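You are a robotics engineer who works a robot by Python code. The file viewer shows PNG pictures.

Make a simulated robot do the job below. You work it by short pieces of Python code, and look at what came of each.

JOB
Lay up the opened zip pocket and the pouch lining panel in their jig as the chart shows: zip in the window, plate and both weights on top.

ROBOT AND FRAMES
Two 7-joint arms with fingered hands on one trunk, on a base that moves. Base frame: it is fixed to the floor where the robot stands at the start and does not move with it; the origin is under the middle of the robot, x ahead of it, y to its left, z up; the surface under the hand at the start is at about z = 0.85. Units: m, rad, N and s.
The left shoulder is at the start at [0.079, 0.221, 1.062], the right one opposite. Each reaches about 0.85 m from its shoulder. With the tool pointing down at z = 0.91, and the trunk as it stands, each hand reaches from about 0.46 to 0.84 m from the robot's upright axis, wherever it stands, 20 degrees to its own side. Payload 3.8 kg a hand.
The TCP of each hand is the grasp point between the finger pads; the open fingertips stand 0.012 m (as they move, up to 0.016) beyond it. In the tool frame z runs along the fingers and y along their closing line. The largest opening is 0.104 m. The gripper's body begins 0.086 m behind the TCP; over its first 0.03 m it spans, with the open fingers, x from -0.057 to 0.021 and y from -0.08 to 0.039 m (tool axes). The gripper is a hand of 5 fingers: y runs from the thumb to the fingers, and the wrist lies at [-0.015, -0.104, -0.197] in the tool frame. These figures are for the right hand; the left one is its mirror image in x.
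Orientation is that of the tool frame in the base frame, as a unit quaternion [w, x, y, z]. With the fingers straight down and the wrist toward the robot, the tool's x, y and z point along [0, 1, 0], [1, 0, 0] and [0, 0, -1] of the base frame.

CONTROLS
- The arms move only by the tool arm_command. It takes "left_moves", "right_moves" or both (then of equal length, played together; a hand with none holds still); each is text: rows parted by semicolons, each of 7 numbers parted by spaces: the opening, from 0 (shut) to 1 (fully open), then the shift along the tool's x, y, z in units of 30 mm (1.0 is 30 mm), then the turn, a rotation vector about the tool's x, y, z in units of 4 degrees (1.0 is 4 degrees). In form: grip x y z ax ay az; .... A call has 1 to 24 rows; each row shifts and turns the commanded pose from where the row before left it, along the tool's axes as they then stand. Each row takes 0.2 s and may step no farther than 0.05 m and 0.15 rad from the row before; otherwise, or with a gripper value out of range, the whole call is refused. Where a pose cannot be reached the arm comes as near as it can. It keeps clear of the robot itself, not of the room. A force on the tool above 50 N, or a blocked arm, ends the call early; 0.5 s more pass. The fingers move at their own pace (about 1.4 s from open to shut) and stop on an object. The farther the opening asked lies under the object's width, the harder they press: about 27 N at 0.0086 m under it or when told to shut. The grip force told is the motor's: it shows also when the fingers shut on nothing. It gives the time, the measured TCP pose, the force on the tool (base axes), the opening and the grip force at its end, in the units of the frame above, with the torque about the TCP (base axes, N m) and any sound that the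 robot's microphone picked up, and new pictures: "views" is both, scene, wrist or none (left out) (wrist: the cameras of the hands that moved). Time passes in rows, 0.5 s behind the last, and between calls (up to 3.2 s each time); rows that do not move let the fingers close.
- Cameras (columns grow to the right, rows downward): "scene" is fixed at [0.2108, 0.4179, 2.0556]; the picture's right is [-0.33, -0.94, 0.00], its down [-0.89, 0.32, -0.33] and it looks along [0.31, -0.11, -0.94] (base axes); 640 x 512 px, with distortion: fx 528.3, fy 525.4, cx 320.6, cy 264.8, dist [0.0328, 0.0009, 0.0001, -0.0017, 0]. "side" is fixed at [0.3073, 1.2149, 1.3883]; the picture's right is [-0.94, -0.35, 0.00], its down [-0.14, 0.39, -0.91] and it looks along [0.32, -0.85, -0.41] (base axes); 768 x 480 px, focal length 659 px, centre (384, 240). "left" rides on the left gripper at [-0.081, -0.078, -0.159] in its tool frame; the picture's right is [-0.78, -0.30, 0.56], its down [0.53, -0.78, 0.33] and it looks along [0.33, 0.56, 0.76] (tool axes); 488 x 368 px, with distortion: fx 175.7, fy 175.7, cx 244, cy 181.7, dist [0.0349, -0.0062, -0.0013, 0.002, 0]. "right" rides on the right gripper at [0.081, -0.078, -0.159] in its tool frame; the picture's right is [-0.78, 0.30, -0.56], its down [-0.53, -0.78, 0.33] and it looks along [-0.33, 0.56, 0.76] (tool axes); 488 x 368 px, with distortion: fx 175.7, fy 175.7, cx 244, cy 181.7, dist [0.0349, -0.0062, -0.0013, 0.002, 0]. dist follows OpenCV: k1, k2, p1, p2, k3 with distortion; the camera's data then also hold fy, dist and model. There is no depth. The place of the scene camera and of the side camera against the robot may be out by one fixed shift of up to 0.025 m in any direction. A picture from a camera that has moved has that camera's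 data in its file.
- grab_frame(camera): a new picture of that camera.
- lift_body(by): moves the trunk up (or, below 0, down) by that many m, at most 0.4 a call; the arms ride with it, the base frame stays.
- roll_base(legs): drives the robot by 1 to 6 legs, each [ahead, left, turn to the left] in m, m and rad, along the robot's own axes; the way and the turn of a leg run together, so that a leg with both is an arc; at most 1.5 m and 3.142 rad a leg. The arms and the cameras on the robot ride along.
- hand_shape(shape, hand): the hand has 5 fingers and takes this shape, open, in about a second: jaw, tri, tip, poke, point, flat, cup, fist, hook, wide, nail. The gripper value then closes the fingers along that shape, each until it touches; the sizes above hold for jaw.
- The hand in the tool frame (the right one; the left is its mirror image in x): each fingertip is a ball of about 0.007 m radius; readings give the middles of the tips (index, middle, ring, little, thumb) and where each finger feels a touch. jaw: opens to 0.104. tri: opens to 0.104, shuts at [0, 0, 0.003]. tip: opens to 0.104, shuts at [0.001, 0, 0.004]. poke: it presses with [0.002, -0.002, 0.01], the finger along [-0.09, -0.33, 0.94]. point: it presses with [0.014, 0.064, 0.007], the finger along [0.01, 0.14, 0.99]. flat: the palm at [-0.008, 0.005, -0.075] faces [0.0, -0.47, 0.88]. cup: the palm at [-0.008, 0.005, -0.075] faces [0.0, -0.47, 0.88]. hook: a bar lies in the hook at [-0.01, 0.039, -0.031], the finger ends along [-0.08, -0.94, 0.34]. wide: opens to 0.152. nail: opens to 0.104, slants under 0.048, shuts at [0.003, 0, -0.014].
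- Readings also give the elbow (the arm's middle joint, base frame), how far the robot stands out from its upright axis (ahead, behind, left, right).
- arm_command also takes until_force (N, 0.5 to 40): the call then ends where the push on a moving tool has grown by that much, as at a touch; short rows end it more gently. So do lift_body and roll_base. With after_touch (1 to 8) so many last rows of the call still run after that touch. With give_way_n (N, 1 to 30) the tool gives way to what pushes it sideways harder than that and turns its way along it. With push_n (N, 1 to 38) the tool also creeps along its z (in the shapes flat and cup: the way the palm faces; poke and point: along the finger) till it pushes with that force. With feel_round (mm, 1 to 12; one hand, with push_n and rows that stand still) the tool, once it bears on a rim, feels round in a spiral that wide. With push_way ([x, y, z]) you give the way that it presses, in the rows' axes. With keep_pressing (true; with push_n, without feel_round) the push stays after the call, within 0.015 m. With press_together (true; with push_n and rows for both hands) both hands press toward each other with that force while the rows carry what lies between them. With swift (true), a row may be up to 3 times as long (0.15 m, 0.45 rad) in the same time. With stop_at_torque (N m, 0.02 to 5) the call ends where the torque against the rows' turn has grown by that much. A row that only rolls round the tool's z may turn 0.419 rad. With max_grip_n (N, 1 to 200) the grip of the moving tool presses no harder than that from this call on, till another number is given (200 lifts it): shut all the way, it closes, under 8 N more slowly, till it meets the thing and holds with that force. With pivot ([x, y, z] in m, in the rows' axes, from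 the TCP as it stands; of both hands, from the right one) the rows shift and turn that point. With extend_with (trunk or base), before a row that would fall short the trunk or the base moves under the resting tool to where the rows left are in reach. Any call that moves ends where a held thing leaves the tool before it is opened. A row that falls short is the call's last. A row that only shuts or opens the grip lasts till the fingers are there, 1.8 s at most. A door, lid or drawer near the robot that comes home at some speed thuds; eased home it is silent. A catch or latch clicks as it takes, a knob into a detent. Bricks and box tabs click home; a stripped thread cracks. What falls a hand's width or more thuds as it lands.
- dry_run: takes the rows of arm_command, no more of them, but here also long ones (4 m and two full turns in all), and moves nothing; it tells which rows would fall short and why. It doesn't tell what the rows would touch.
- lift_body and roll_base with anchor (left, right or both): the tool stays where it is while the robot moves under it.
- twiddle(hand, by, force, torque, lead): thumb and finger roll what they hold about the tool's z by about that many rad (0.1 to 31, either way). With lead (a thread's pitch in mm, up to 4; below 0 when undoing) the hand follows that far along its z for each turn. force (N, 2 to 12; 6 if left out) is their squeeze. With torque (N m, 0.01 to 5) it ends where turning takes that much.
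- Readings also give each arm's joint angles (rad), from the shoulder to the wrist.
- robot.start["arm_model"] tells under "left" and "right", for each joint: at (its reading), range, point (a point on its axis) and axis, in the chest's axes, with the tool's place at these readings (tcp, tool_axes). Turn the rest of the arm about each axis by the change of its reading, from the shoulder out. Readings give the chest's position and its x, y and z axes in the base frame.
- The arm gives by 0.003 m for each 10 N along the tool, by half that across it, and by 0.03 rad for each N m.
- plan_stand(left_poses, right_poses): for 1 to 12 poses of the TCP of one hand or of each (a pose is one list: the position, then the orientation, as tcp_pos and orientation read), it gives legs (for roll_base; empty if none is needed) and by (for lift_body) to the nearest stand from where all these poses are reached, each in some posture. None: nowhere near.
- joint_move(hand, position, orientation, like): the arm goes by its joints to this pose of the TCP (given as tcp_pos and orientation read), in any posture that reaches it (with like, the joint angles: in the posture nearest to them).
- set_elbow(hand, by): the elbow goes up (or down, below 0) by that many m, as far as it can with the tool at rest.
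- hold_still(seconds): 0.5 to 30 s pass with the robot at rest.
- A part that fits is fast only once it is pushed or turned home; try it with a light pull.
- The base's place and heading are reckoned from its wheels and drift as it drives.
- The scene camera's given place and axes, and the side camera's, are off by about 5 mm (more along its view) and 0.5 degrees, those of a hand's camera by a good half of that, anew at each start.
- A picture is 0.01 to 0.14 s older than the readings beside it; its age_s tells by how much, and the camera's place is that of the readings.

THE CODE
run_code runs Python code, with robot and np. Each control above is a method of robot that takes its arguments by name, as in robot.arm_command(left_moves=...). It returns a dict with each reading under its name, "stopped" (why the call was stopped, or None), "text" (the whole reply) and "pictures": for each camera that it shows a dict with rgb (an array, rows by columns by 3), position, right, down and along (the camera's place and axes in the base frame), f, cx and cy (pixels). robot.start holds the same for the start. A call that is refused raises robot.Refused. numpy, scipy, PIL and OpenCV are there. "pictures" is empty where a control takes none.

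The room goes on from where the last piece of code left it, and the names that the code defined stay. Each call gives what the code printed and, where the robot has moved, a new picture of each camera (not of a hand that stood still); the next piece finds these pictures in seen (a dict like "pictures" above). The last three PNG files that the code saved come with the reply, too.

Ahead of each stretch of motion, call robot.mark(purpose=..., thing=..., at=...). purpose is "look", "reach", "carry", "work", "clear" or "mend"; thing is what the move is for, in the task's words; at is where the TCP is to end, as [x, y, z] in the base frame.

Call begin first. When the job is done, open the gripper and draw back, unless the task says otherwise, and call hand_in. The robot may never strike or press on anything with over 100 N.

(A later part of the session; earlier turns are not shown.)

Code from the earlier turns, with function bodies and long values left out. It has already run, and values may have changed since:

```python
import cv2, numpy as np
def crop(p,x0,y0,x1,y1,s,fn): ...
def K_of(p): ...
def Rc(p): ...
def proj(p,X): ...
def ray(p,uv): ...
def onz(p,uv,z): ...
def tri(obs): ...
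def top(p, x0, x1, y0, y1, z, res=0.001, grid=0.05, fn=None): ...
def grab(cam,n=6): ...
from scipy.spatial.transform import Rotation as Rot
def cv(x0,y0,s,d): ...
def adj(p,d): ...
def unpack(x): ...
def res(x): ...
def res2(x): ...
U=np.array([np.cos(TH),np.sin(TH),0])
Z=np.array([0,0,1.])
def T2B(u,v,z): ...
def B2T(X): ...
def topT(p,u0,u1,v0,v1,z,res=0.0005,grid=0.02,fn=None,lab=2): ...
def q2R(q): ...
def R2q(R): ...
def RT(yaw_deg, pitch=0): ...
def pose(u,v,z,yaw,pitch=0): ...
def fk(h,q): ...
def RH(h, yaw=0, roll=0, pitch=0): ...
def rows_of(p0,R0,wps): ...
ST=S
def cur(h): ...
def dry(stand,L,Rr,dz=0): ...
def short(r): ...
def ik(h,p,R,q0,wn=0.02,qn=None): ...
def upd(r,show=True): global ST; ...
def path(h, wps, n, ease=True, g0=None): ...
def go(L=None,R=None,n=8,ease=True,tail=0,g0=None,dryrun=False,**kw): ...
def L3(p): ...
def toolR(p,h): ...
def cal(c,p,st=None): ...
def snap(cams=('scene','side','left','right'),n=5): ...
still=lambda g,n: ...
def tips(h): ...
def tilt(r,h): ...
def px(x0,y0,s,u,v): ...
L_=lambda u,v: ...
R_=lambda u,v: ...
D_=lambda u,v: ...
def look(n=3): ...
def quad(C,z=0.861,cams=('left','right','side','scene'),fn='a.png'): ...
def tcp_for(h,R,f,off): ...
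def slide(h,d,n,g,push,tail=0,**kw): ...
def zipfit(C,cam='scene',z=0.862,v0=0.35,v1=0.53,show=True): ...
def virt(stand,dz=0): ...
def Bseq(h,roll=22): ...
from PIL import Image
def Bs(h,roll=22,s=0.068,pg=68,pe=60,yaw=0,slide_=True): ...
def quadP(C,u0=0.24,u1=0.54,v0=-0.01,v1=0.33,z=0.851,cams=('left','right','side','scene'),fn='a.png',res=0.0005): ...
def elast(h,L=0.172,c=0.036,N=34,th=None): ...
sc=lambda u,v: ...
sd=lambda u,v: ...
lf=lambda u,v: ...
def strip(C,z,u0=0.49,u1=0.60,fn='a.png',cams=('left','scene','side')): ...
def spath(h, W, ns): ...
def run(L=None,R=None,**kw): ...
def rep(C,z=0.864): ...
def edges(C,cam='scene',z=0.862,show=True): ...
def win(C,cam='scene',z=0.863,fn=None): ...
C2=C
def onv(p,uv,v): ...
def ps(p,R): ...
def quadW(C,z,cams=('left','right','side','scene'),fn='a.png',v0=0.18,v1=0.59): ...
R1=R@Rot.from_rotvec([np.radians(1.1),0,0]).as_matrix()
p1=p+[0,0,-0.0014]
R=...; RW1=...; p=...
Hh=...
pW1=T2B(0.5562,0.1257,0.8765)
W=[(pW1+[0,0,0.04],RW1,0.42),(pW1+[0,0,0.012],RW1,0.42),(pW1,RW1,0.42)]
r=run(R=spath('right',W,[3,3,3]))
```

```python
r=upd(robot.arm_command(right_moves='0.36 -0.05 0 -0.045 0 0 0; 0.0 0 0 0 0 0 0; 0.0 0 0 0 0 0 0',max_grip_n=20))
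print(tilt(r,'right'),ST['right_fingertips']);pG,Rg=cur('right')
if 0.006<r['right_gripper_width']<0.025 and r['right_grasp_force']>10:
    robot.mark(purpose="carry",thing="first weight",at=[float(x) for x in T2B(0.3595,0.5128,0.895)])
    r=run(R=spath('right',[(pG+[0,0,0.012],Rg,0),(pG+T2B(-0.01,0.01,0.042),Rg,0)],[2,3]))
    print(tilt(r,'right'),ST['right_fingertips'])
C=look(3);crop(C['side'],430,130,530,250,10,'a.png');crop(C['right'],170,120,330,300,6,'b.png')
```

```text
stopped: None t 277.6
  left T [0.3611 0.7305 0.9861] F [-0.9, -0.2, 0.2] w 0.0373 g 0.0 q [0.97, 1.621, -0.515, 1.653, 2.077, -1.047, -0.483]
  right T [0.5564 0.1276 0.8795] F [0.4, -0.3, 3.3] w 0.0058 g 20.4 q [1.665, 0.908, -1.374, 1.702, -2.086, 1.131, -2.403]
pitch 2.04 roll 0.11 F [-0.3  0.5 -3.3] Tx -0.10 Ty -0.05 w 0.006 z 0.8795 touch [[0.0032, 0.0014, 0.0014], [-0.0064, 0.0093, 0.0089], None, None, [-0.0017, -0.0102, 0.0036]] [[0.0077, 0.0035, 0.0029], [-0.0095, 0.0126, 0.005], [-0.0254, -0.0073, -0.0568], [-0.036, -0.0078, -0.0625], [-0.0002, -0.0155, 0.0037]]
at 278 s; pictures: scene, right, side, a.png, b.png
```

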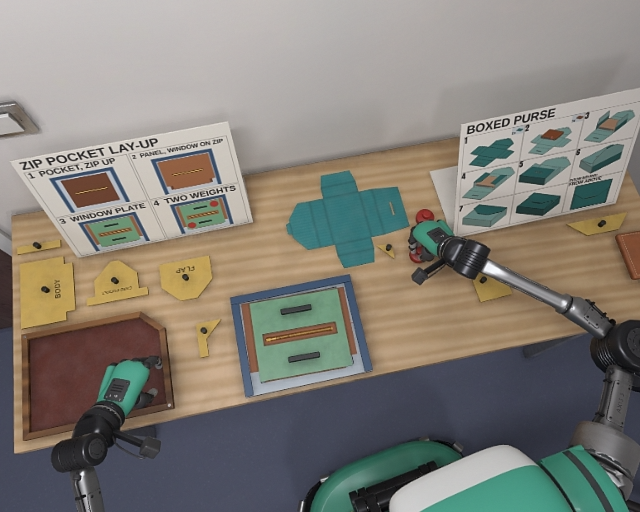

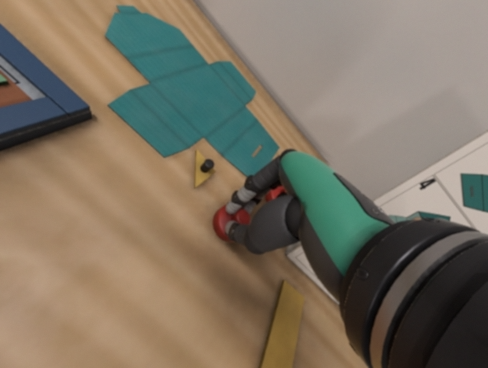

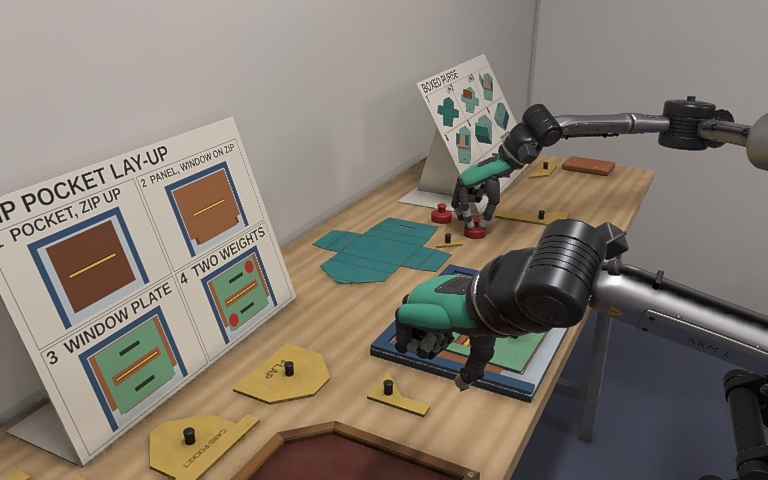

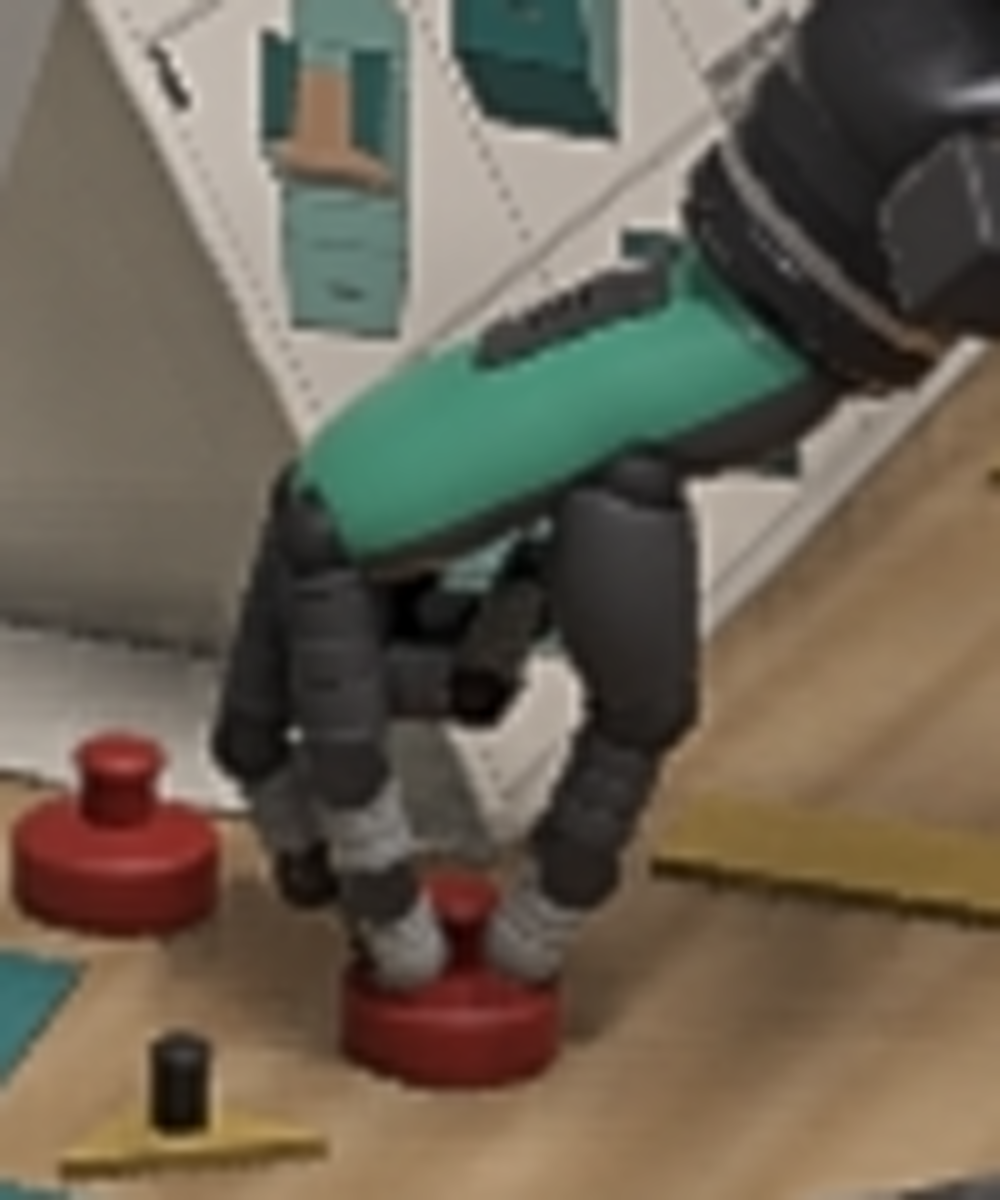

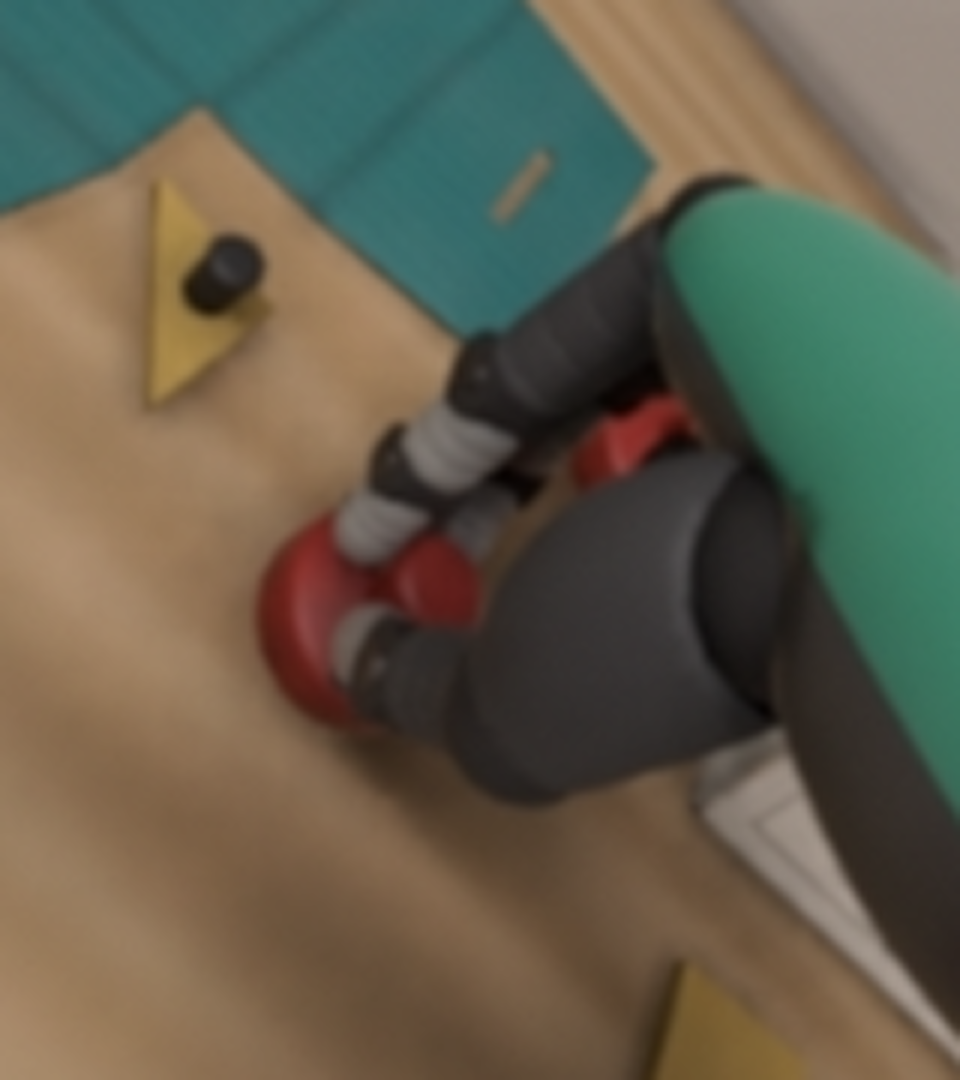

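```python
robot.mark(purpose="carry",thing="first weight",at=[float(x) for x in T2B(0.3595,0.5128,0.895)])
Cg=C
r=run(R=spath('right',[(pG+[0,0,0.012],Rg,0),(pG+T2B(-0.01,0.01,0.042),Rg,0)],[2,3]))
print(tilt(r,'right'),ST['right_fingertips'])
C=look(3);crop(C['side'],430,130,530,250,10,'a.png');crop(C['right'],170,120,330,300,6,'b.png')
```

```text
stopped: stopped in row 5 (right hand): the held thing left the tool; the commanded pose is now the measured one t 279.6
  left T [0.3614 0.7303 0.9861] F [-0.8, 0.0, 0.2] w 0.0373 g 0.0 q [0.97, 1.621, -0.515, 1.653, 2.077, -1.047, -0.483]
  right T [0.5461 0.1364 0.9214] F [-0.3, 0.2, 0.4] w 0.0 g 16.4 q [1.73, 0.894, -1.337, 1.73, -2.039, 1.229, -2.396]
pitch 1.80 roll 0.21 F [ 0.2 -0.3 -0.4] Tx 0.02 Ty -0.03 w 0.000 z 0.9214 touch None [[0.0081, 0.004, 0.0034], [-0.0082, 0.0031, 0.0032], [-0.025, -0.0074, -0.0547], [-0.036, -0.0078, -0.0625], [-0.0003, -0.0064, 0.0031]]
at 280 s; pictures: scene, right, side, a.png, b.png
```

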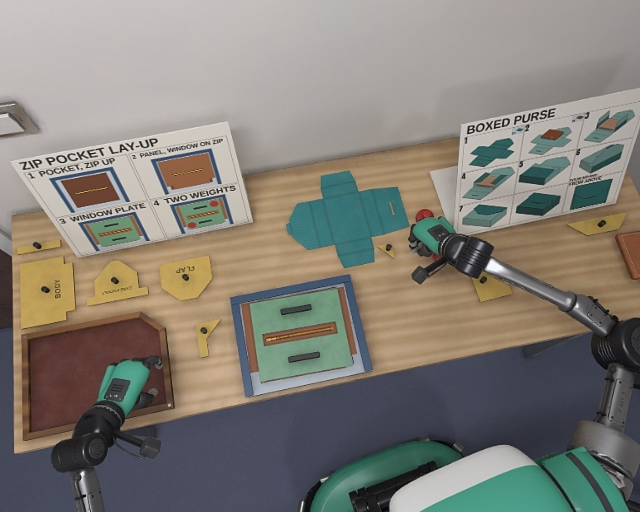

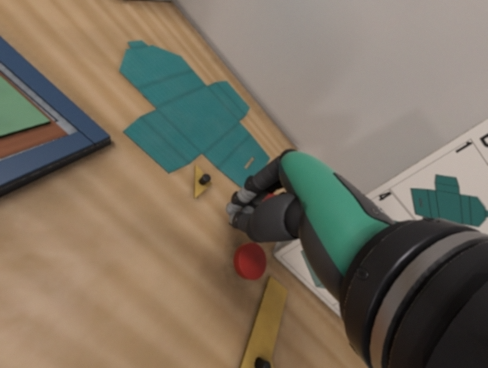

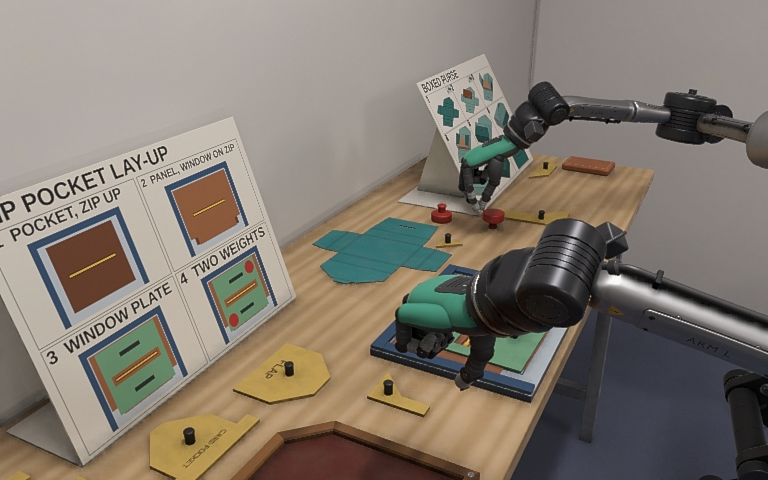

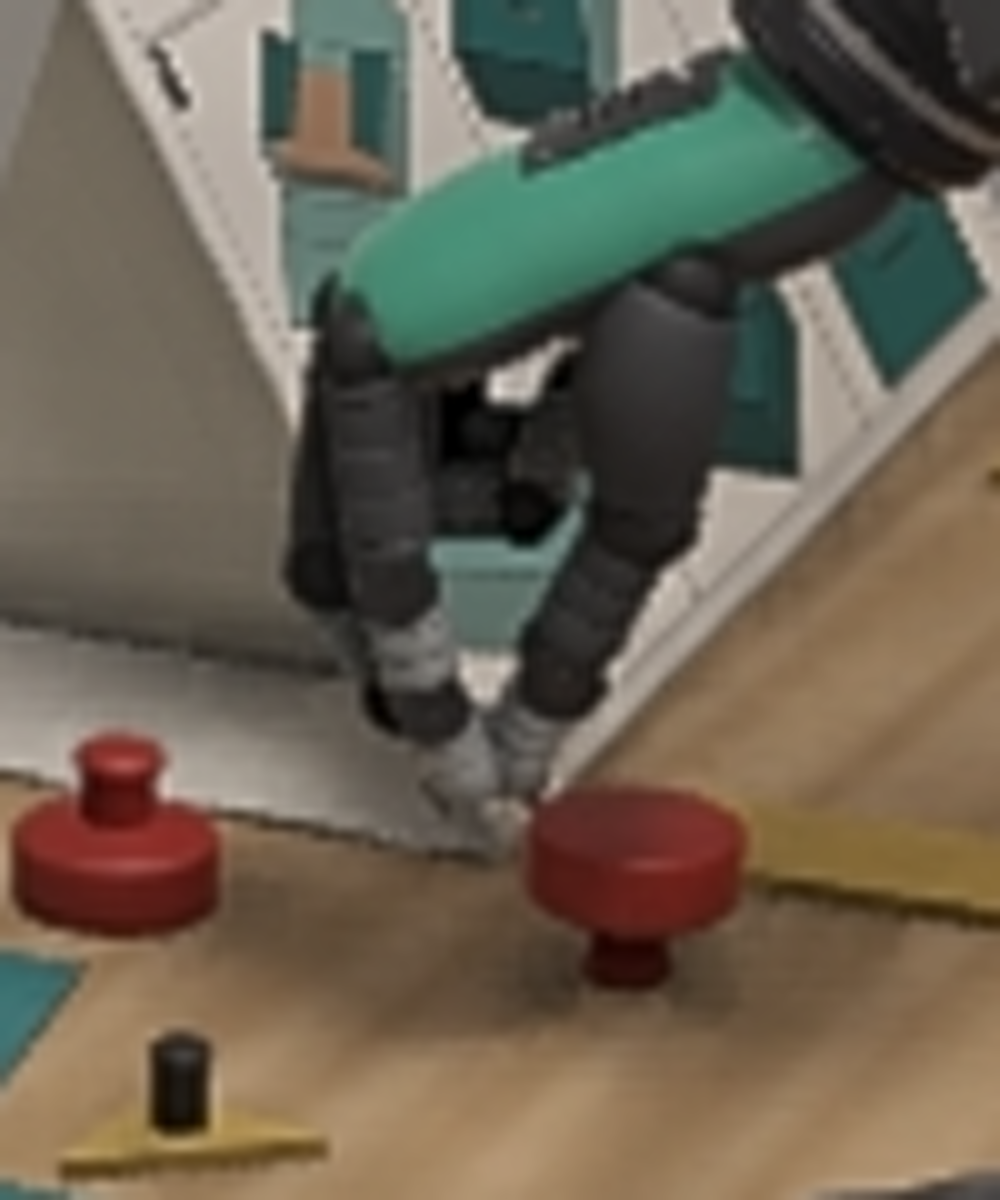

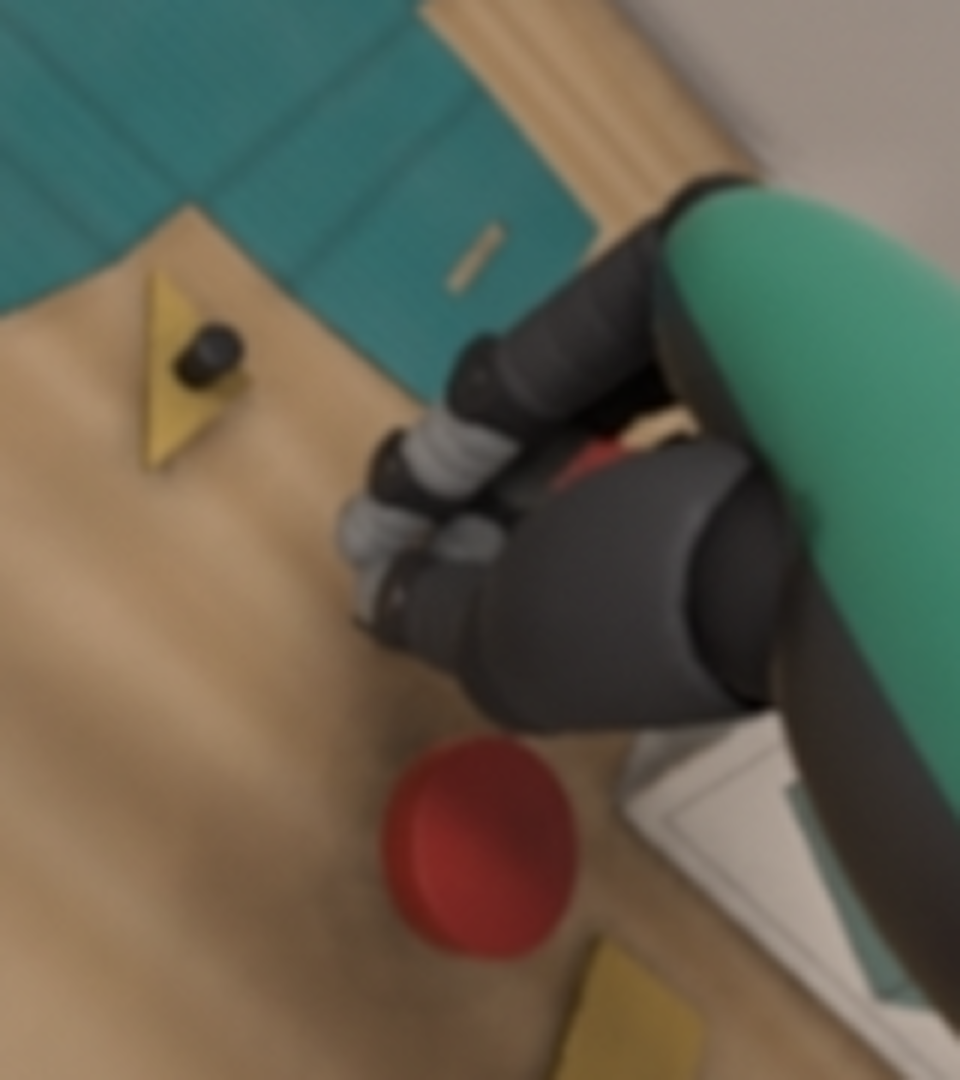

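```python
print([l for l in ST['text'].split('\n') if 'sound' in l or 'heard' in l])
C=look(4)
Image.fromarray(np.hstack([topT(C[c],0.46,0.62,0.0,0.16,0.8825,res=0.00028,grid=0.01) for c in ('right','side')])).save('c.png')
Image.fromarray(np.clip(np.abs(C2['scene']['rgb'].astype(float)-C['scene']['rgb'])*3,0,255).astype(np.uint8)).resize((1280,1024)).save('a.png')
X,e=tri([(C['scene'],np.array([461.3,123.3])),(C['side'],np.array([416,83.]))]);print('chart top left',B2T(X),e)
X,e=tri([(C2['scene'],np.array([454,237.])),(C['side'],np.array([480,214.5]))]);print('chart bottom left',B2T(X),e)
for yaw in (0,20,45,70,90):
  for a,b in ((-45,45),(45,-45)):
    W=[(T2B(0.53,0.085,0.90),RH('right',yaw,a,0),0.6),(T2B(0.53,0.085,0.875),RH('right',yaw,a,0),0.6),(T2B(0.48,0.12,0.882),RH('right',yaw,0,0),0.6),(T2B(0.45,0.14,0.875),RH('right',yaw,b,0),0.6),(T2B(0.45,0.14,0.875),RH('right',yaw,a,0),0.6),(T2B(0.45,0.14,0.882),RH('right',yaw,b,0),0.6)]
    print(yaw,a,short(robot.dry_run(right_moves=rows_of(*cur('right'),W))))
```

```text
[]
chart top left [0.72903059 0.02869455 1.11265649] [array([-0.,  0.]), array([0., 0.])]
chart bottom left [0.57865552 0.02285137 0.85130719] [array([0. , 0.2]), array([-0.2, -0. ])]
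0 -45 ['every row is in reach']
0 45 ['every row is in reach']
20 -45 ['every row is in reach']
20 45 ['every row is in reach']
45 -45 ['right hand would fall short: row 4, 5, 6 (row 4: joint 7 at its end (1 is at the shoulder); short by 0.034 m and 0.75 rad; another posture of the arm reaches the last pose; with extend_with the robot looks for a place from which the rows are in reach)']
45 45 ['right hand would fall short: row 1, 2, 3, 5, 6 (row 1: joint 7 at its end (1 is at the shoulder); short by 0.027 m and 0.401 rad; another posture of the arm reaches the last pose; with extend_with the robot looks for a place from which the rows are in reach)']
70 -45 ['right hand would fall short: row 3, 4, 5, 6 (row 3: joint 3, 7 at its end (1 is at the shoulder); short by 0.051 m and 0.663 rad; another posture of the arm reaches the last pose; with extend_with the robot looks for a place from which the rows are in reach)']
70 45 ['right hand would fall short: row 1, 2, 3, 4, 5, 6 (row 1: joint 7 at its end (1 is at the shoulder); short by 0.038 m and 0.785 rad; another posture of the arm reaches the last pose; with extend_with the robot looks for a place from which the rows are in reach)']
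90 -45 ['right hand would fall short: row 1, 2, 3, 4, 5, 6 (row 1: joint 3, 7 at its end (1 is at the shoulder); short by 0.021 m and 0.541 rad; another posture of the arm reaches the last pose; with extend_with the robot looks for a place from which the rows are in reach)']
90 45 ['right hand would fall short: row 1, 2, 3, 4, 5, 6 (row 1: joint 7 at its end (1 is at the shoulder); short by 0.042 m and 1.082 rad; another posture of the arm reaches the last pose; with extend_with the robot looks for a place from which the rows are in reach)']
at 280 s; pictures: scene, side, c.png, a.png
```

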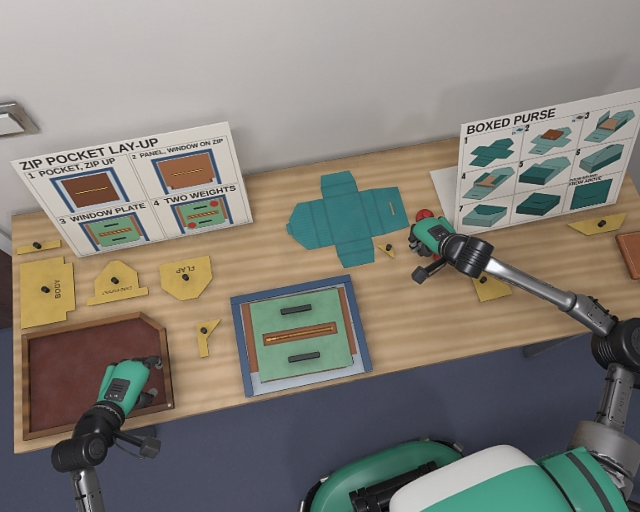

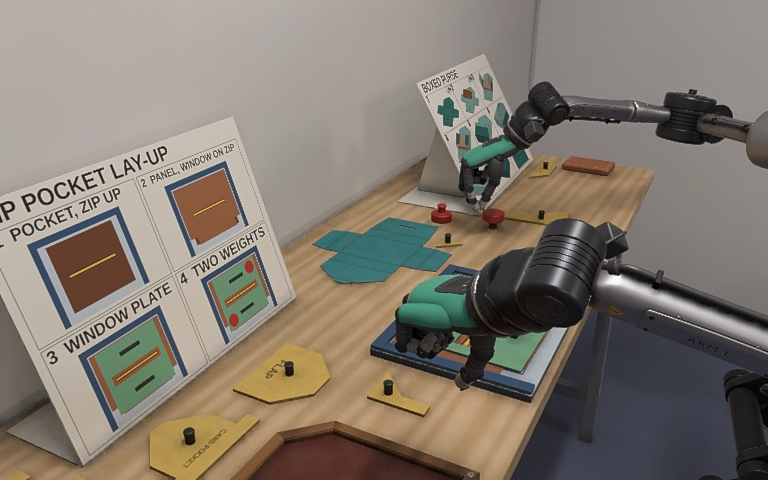

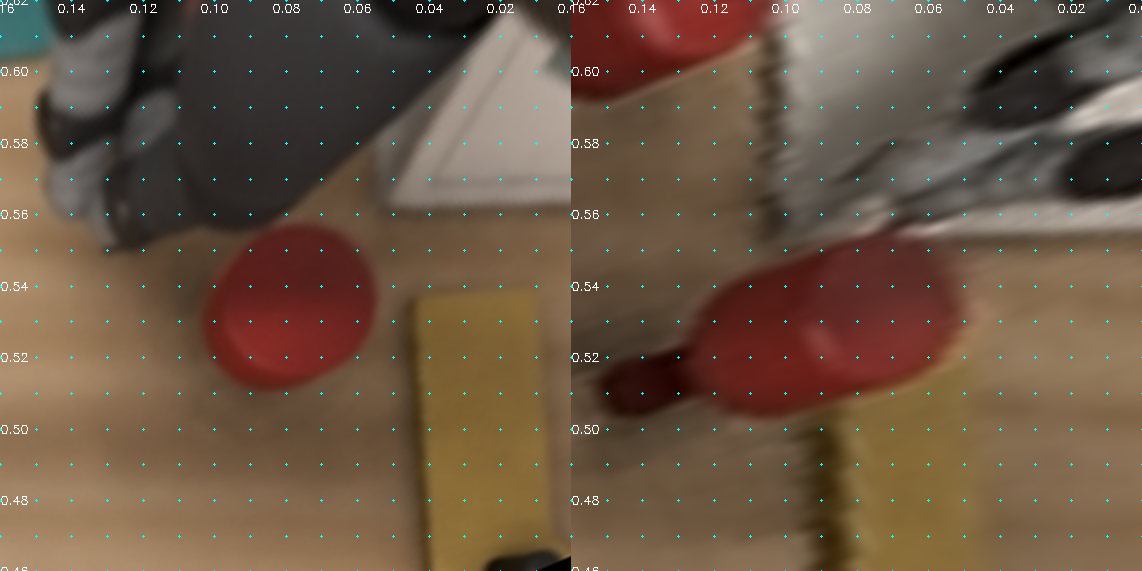

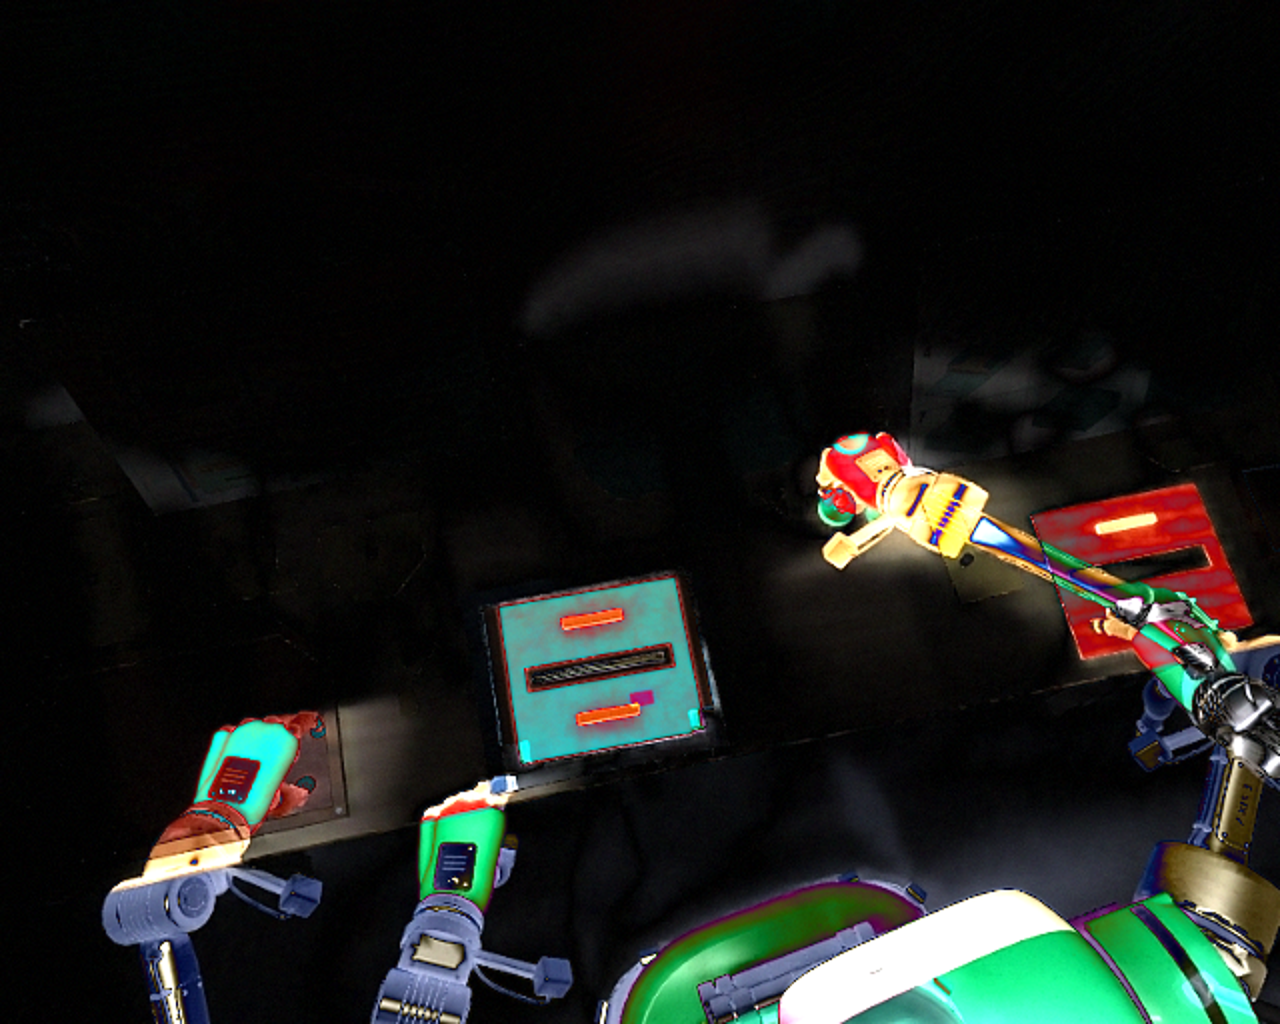

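```python
RA=RH('right',0,-45,0);RB=RH('right',0,45,0);offT=np.array([0,0,0.003])
P1w=T2B(0.5355,0.0762,0.8752);pA=P1w-RA@offT
robot.mark(purpose="mend",thing="first weight",at=[float(x) for x in pA])
upd(robot.hand_shape(shape='tip',hand='right'));print(ST['right_fingertips'])
W=[(pA-RA[:,2]*0.045+[0,0,0.004],RH('right',3,-36,0),0.64),(pA-RA[:,2]*0.02,RA,0.64),(pA,RA,0.64)]
r=run(R=spath('right',W,[6,3,3]))
if r:
    print(ST['right_fingertips'],tips('right'));C=look(3);crop(C['side'],440,150,550,260,10,'a.png');crop(C['right'],170,120,330,300,6,'b.png');crop(C['scene'],370,210,480,300,10,'c.png')
```

```text
stopped: None t 280.7
  left T [0.3614 0.7302 0.9861] F [0.3, -0.9, -0.7] w 0.0373 g 0.0 q [0.97, 1.621, -0.515, 1.653, 2.077, -1.047, -0.483]
  right T [0.5461 0.1365 0.9212] F [0.0, 0.3, -0.2] w 0.0937 g 0.0 q [1.73, 0.894, -1.337, 1.73, -2.039, 1.229, -2.396]
[[0.0026, 0.0553, 0.0034], [-0.0091, -0.005, -0.0461], [-0.0253, -0.0072, -0.0572], [-0.0357, -0.0078, -0.0632], [-0.0003, -0.0579, 0.0017]]
stopped: None t 283.7
  left T [0.3614 0.7301 0.9863] F [-0.1, -0.5, 0.5] w 0.0373 g 0.1 q [0.97, 1.621, -0.515, 1.653, 2.077, -1.045, -0.485]
  right T [0.5347 0.0789 0.8775] F [-0.4, -0.2, 0.7] w 0.066 g 0.1 q [1.925, 0.585, -1.827, 1.639, -2.393, 1.737, -2.229]
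[[0.0, 0.0405, 0.0044], [-0.0094, -0.0036, -0.0477], [-0.0246, -0.0063, -0.0552], [-0.0366, -0.008, -0.062], [0.0004, -0.0407, 0.0031]] [[0.5752 0.0758 0.8747]
 [0.5307 0.1059 0.9179]
 [0.5279 0.1004 0.9339]
 [0.5261 0.0967 0.9472]
 [0.494  0.077  0.8747]]
at 284 s; pictures: scene, right, side, a.png, b.png, c.png
```

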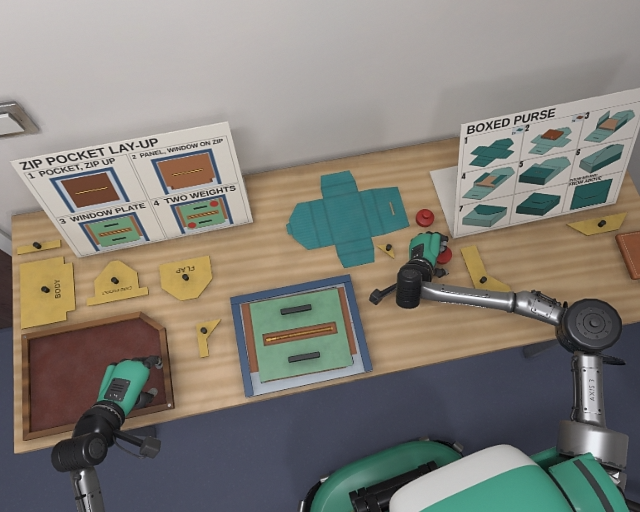

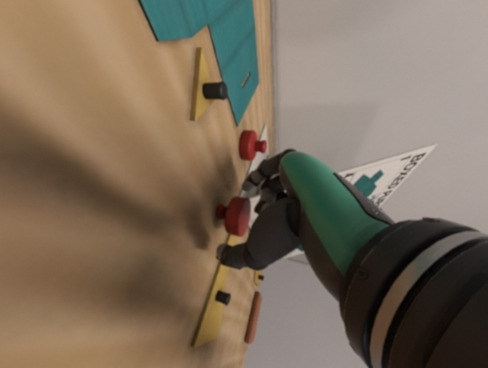

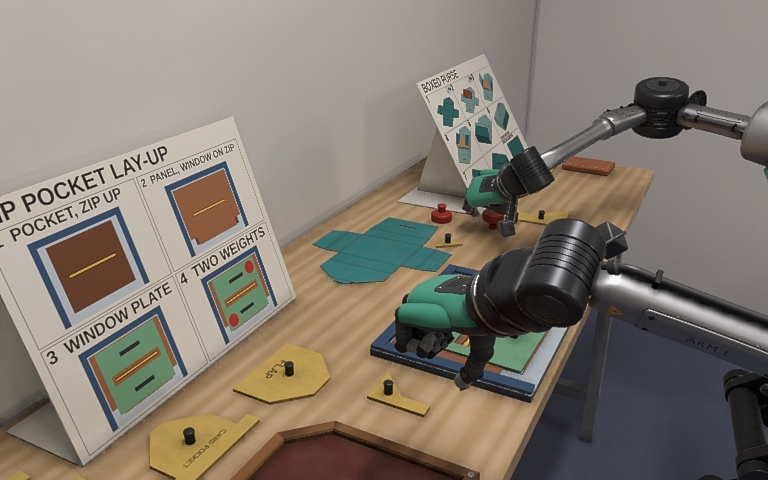

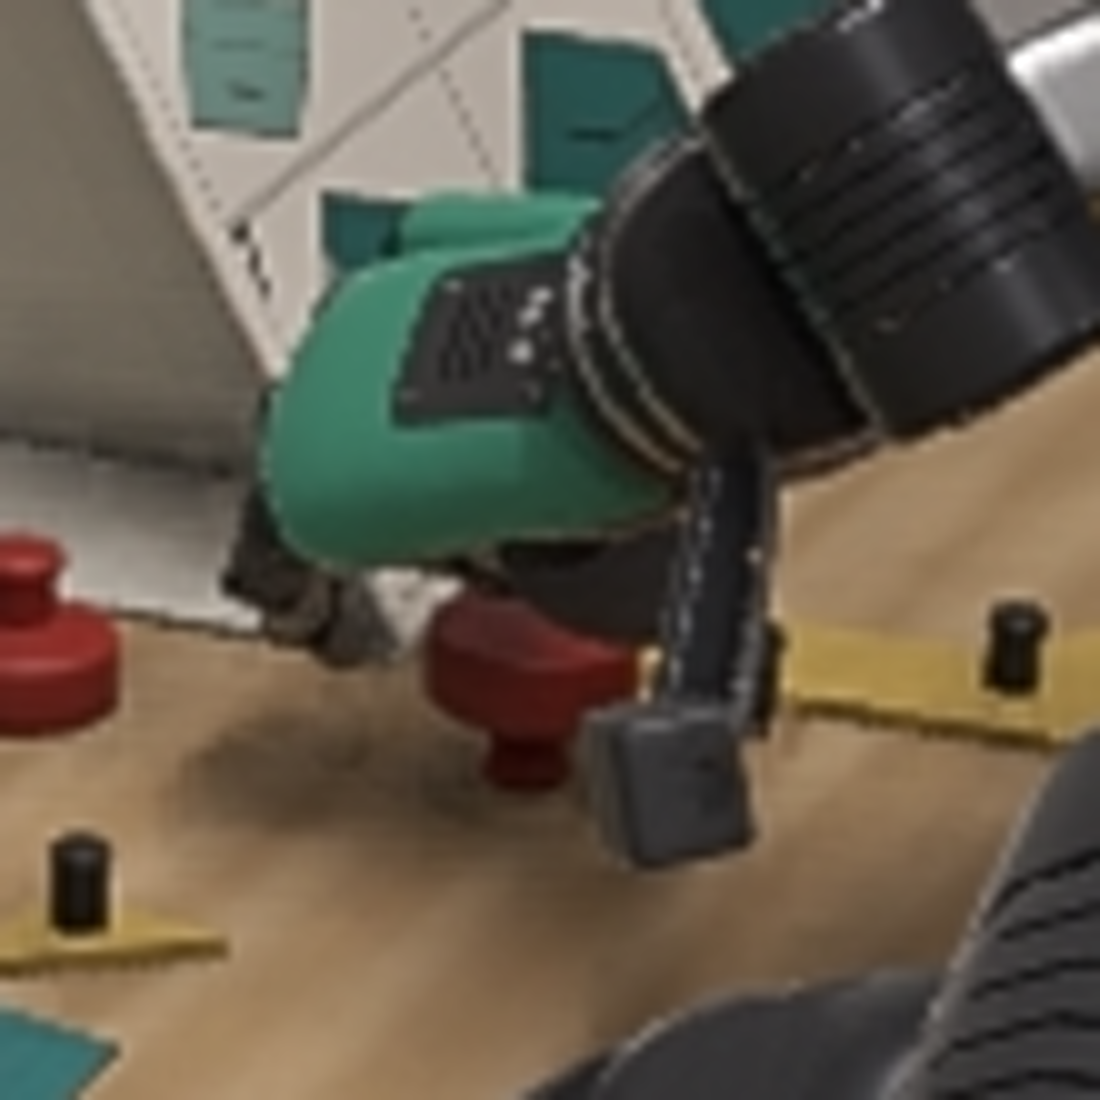

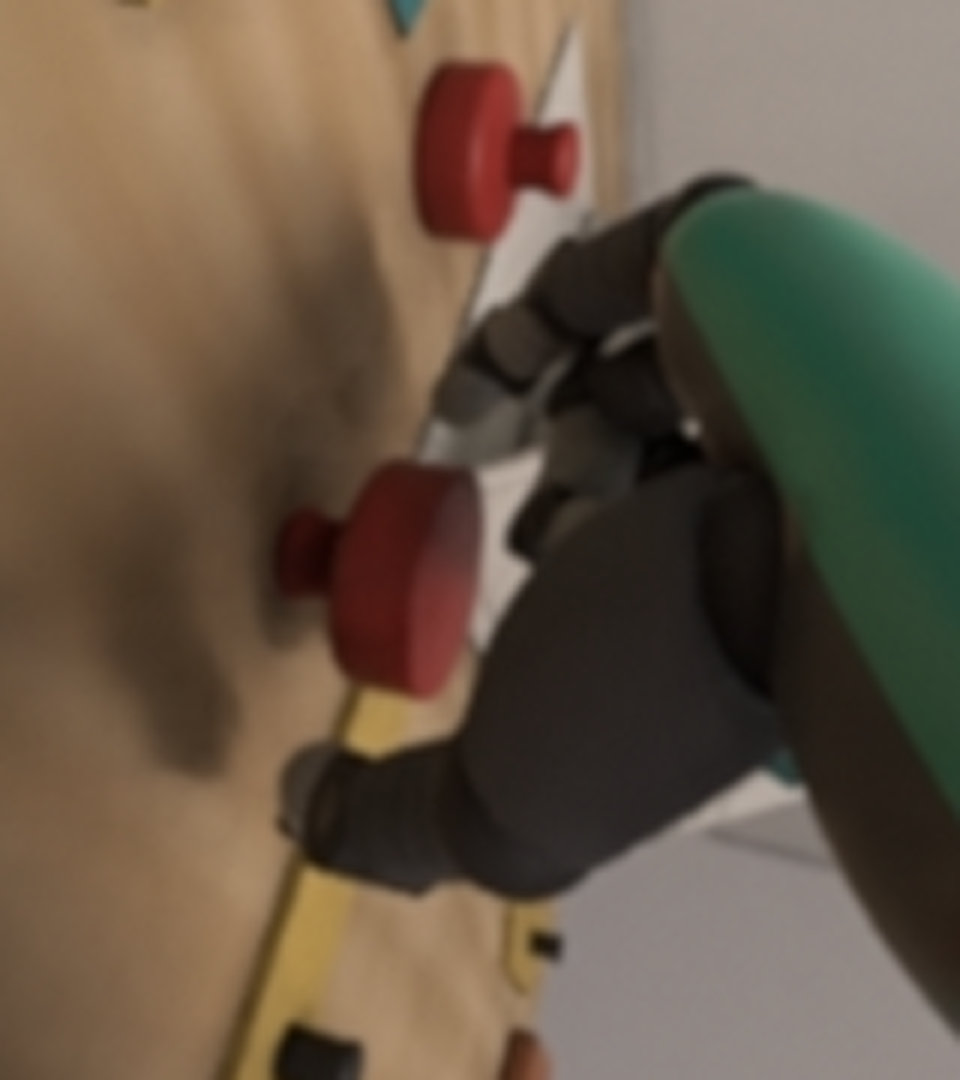

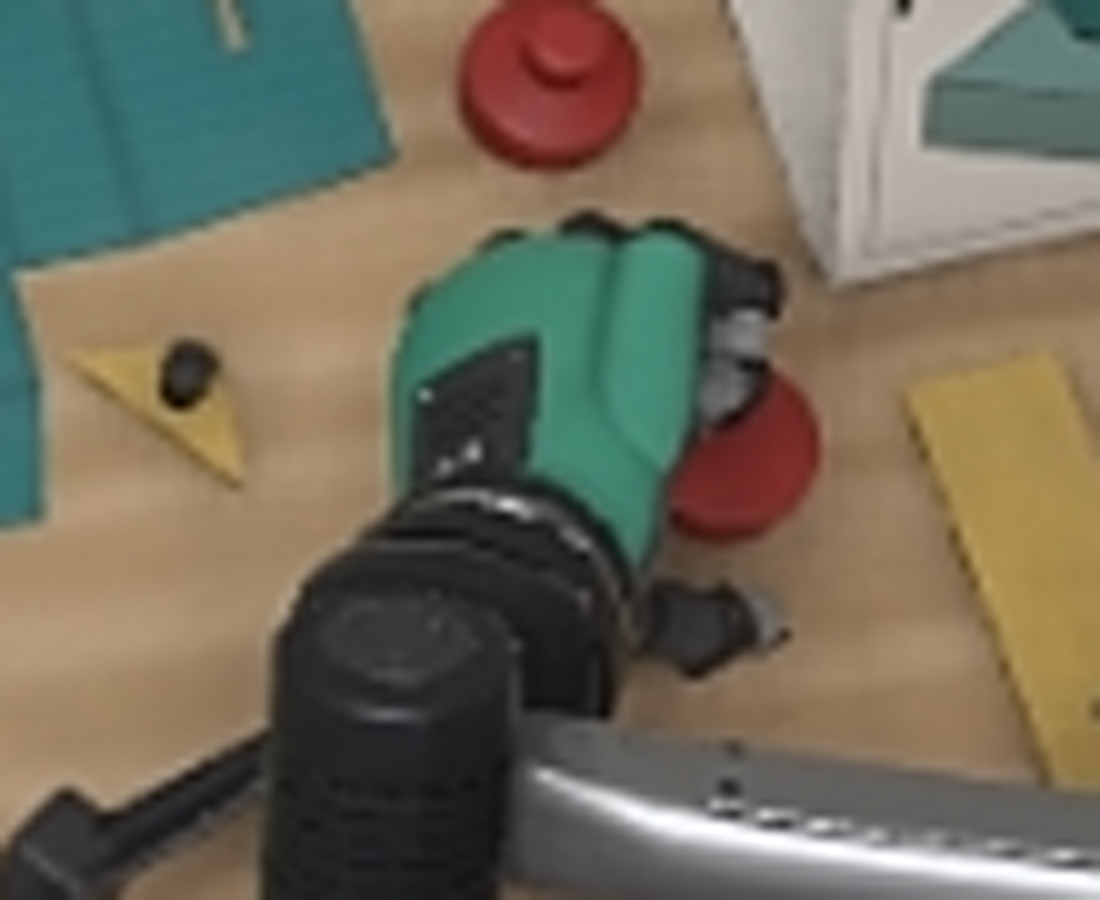

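```python
def overlay(cam,box,s,curves,pts=(),fn=None):
    x0,y0,x1,y1=box;im=np.ascontiguousarray(cv2.resize(cam['rgb'][y0:y1,x0:x1],None,fx=s,fy=s,interpolation=cv2.INTER_CUBIC))
    f=lambda X:((proj(cam,np.atleast_2d(X))-[x0,y0]+.5)*s-.5)
    for cu in curves:
        for q in f(cu): cv2.circle(im,(int(q[0]),int(q[1])),1,(0,255,255),-1)
    for X in pts:
        q=f(X)[0];cv2.drawMarker(im,(int(q[0]),int(q[1])),(255,255,0),0,12,1)
    if fn: Image.fromarray(im).save(fn)
    return im
def wmodel(c,ax,H=0.0143,L=0.0328):
    # c: middle of flat face, ax: toward the knob
    ax=np.array(ax,float);e1=np.cross(ax,U);e1/=np.linalg.norm(e1);e2=np.cross(ax,e1);t=np.linspace(0,2*np.pi,48)[:,None]
    ci=lambda h,r:c+ax*h+r*(np.cos(t)*e1+np.sin(t)*e2)
    return [ci(0,0.0215),ci(H,0.0215),ci(L,0.0095)]
p,R=cur('right');tp=p+np.array(ST['right_fingertips'])@R.T
cu=wmodel(T2B(0.5355,0.0762,0.8828),-Z);pts=[tp[0],tp[4],(tp[0]+tp[4])/2]
overlay(C['right'],(200,160,290,280),9,cu,pts,'a.png')
dd=T2B(0.002,0.003,0)
overlay(C['scene'],(415,230,470,285),16,[c-dd for c in cu],[q-dd for q in pts],'b.png');overlay(C['side'],(460,195,525,240),16,[c-dd for c in cu],[q-dd for q in pts],'c.png');
```

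```text
at 284 s; pictures: a.png, b.png, c.png
```

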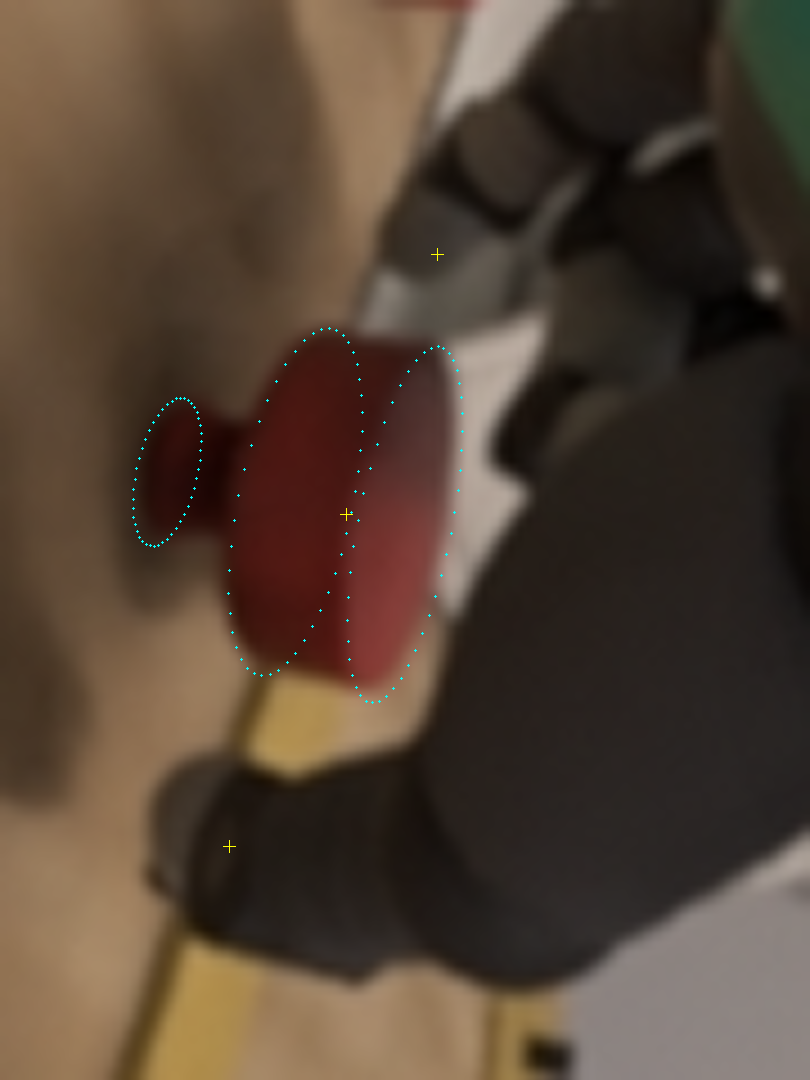

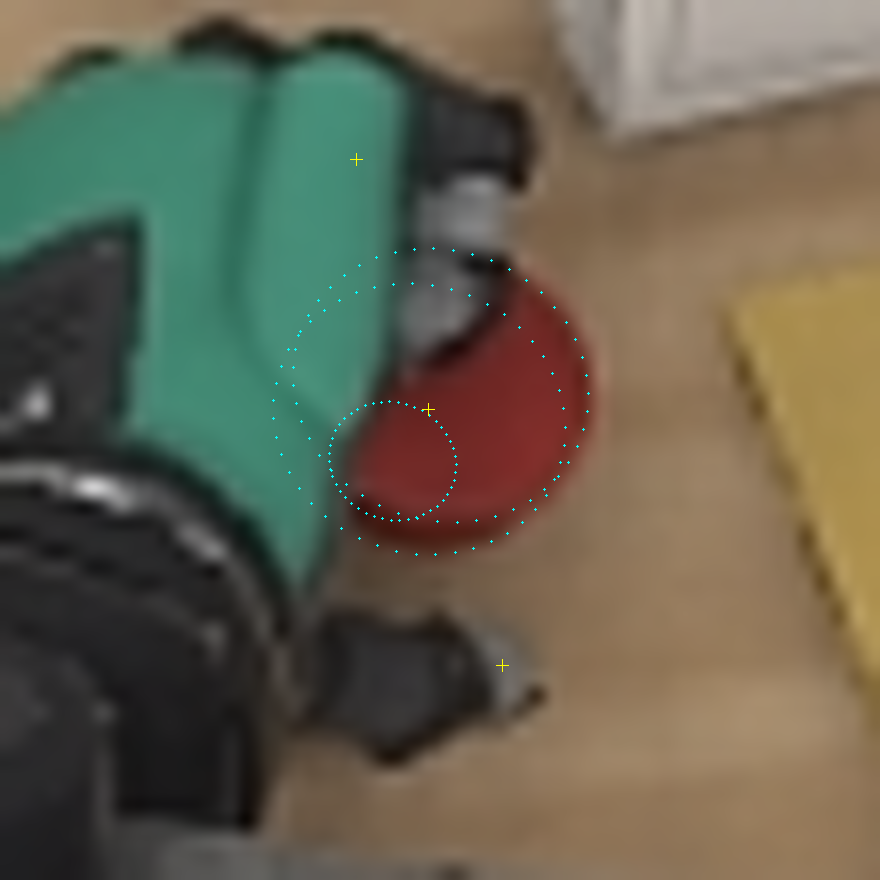

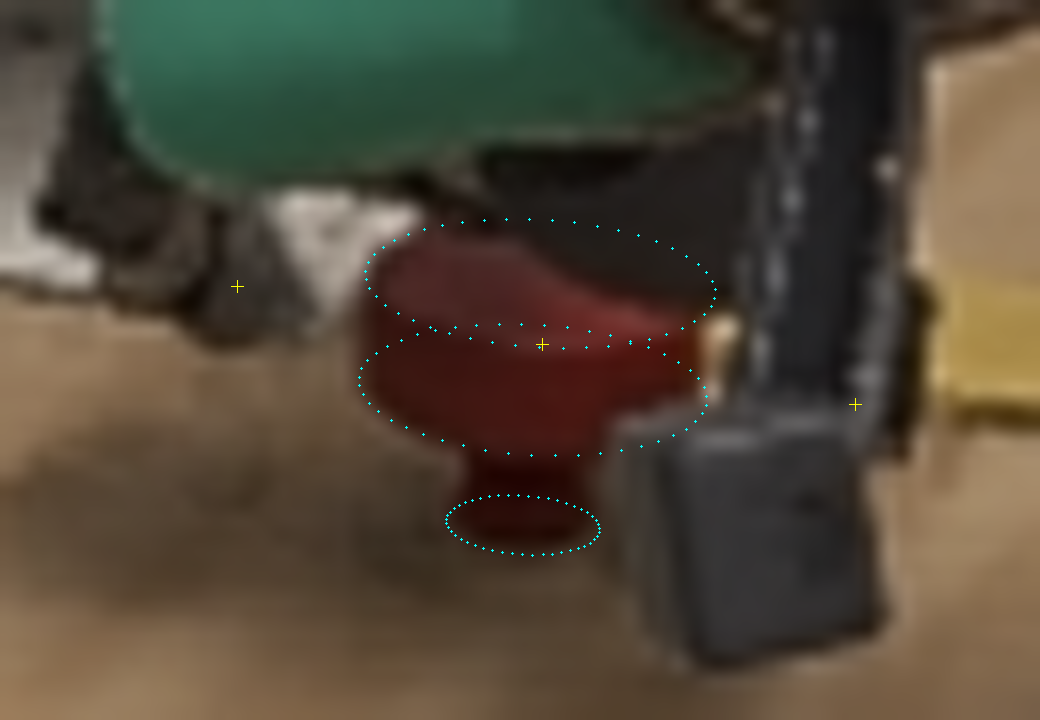

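```python
r=upd(robot.arm_command(right_moves='0.58 0 0.04 0 0 0 0; 0.0 0 0 0 0 0 0; 0.0 0 0 0 0 0 0',max_grip_n=9))
print(tilt(r,'right'),ST['right_fingertips'],tips('right'))
C=look(3);p,R=cur('right');tp=p+np.array(ST['right_fingertips'])@R.T;pts=[tp[0],tp[4],(tp[0]+tp[4])/2]
overlay(C['right'],(200,160,290,280),9,cu,pts,'a.png');overlay(C['scene'],(415,230,470,285),16,[c-dd for c in cu],[q-dd for q in pts],'b.png');
```

```text
stopped: None t 286.0
  left T [0.3616 0.7303 0.986 ] F [0.2, -0.4, -0.2] w 0.0373 g 0.1 q [0.97, 1.621, -0.515, 1.653, 2.077, -1.045, -0.485]
  right T [0.5373 0.0797 0.8774] F [0.8, 0.7, 0.8] w 0.0374 g 9.4 q [1.923, 0.583, -1.827, 1.632, -2.391, 1.733, -2.232]
pitch 0.29 roll -44.79 F [ 0.   0.7 -1.1] Tx -0.01 Ty 0.02 w 0.037 z 0.8774 touch [[-0.0009, 0.0215, 0.0041], None, None, None, [-0.0015, -0.0215, 0.0033]] [[0.0003, 0.0247, 0.0036], [-0.0087, -0.0028, -0.0537], [-0.0248, -0.0072, -0.0607], [-0.0361, -0.0079, -0.0673], [0.0004, -0.0271, 0.0033]] [[0.562  0.0774 0.8748]
 [0.5342 0.1113 0.9216]
 [0.5298 0.1048 0.9379]
 [0.529  0.1015 0.9506]
 [0.5102 0.0776 0.8746]]
at 286 s; pictures: scene, right, side, a.png, b.png
```

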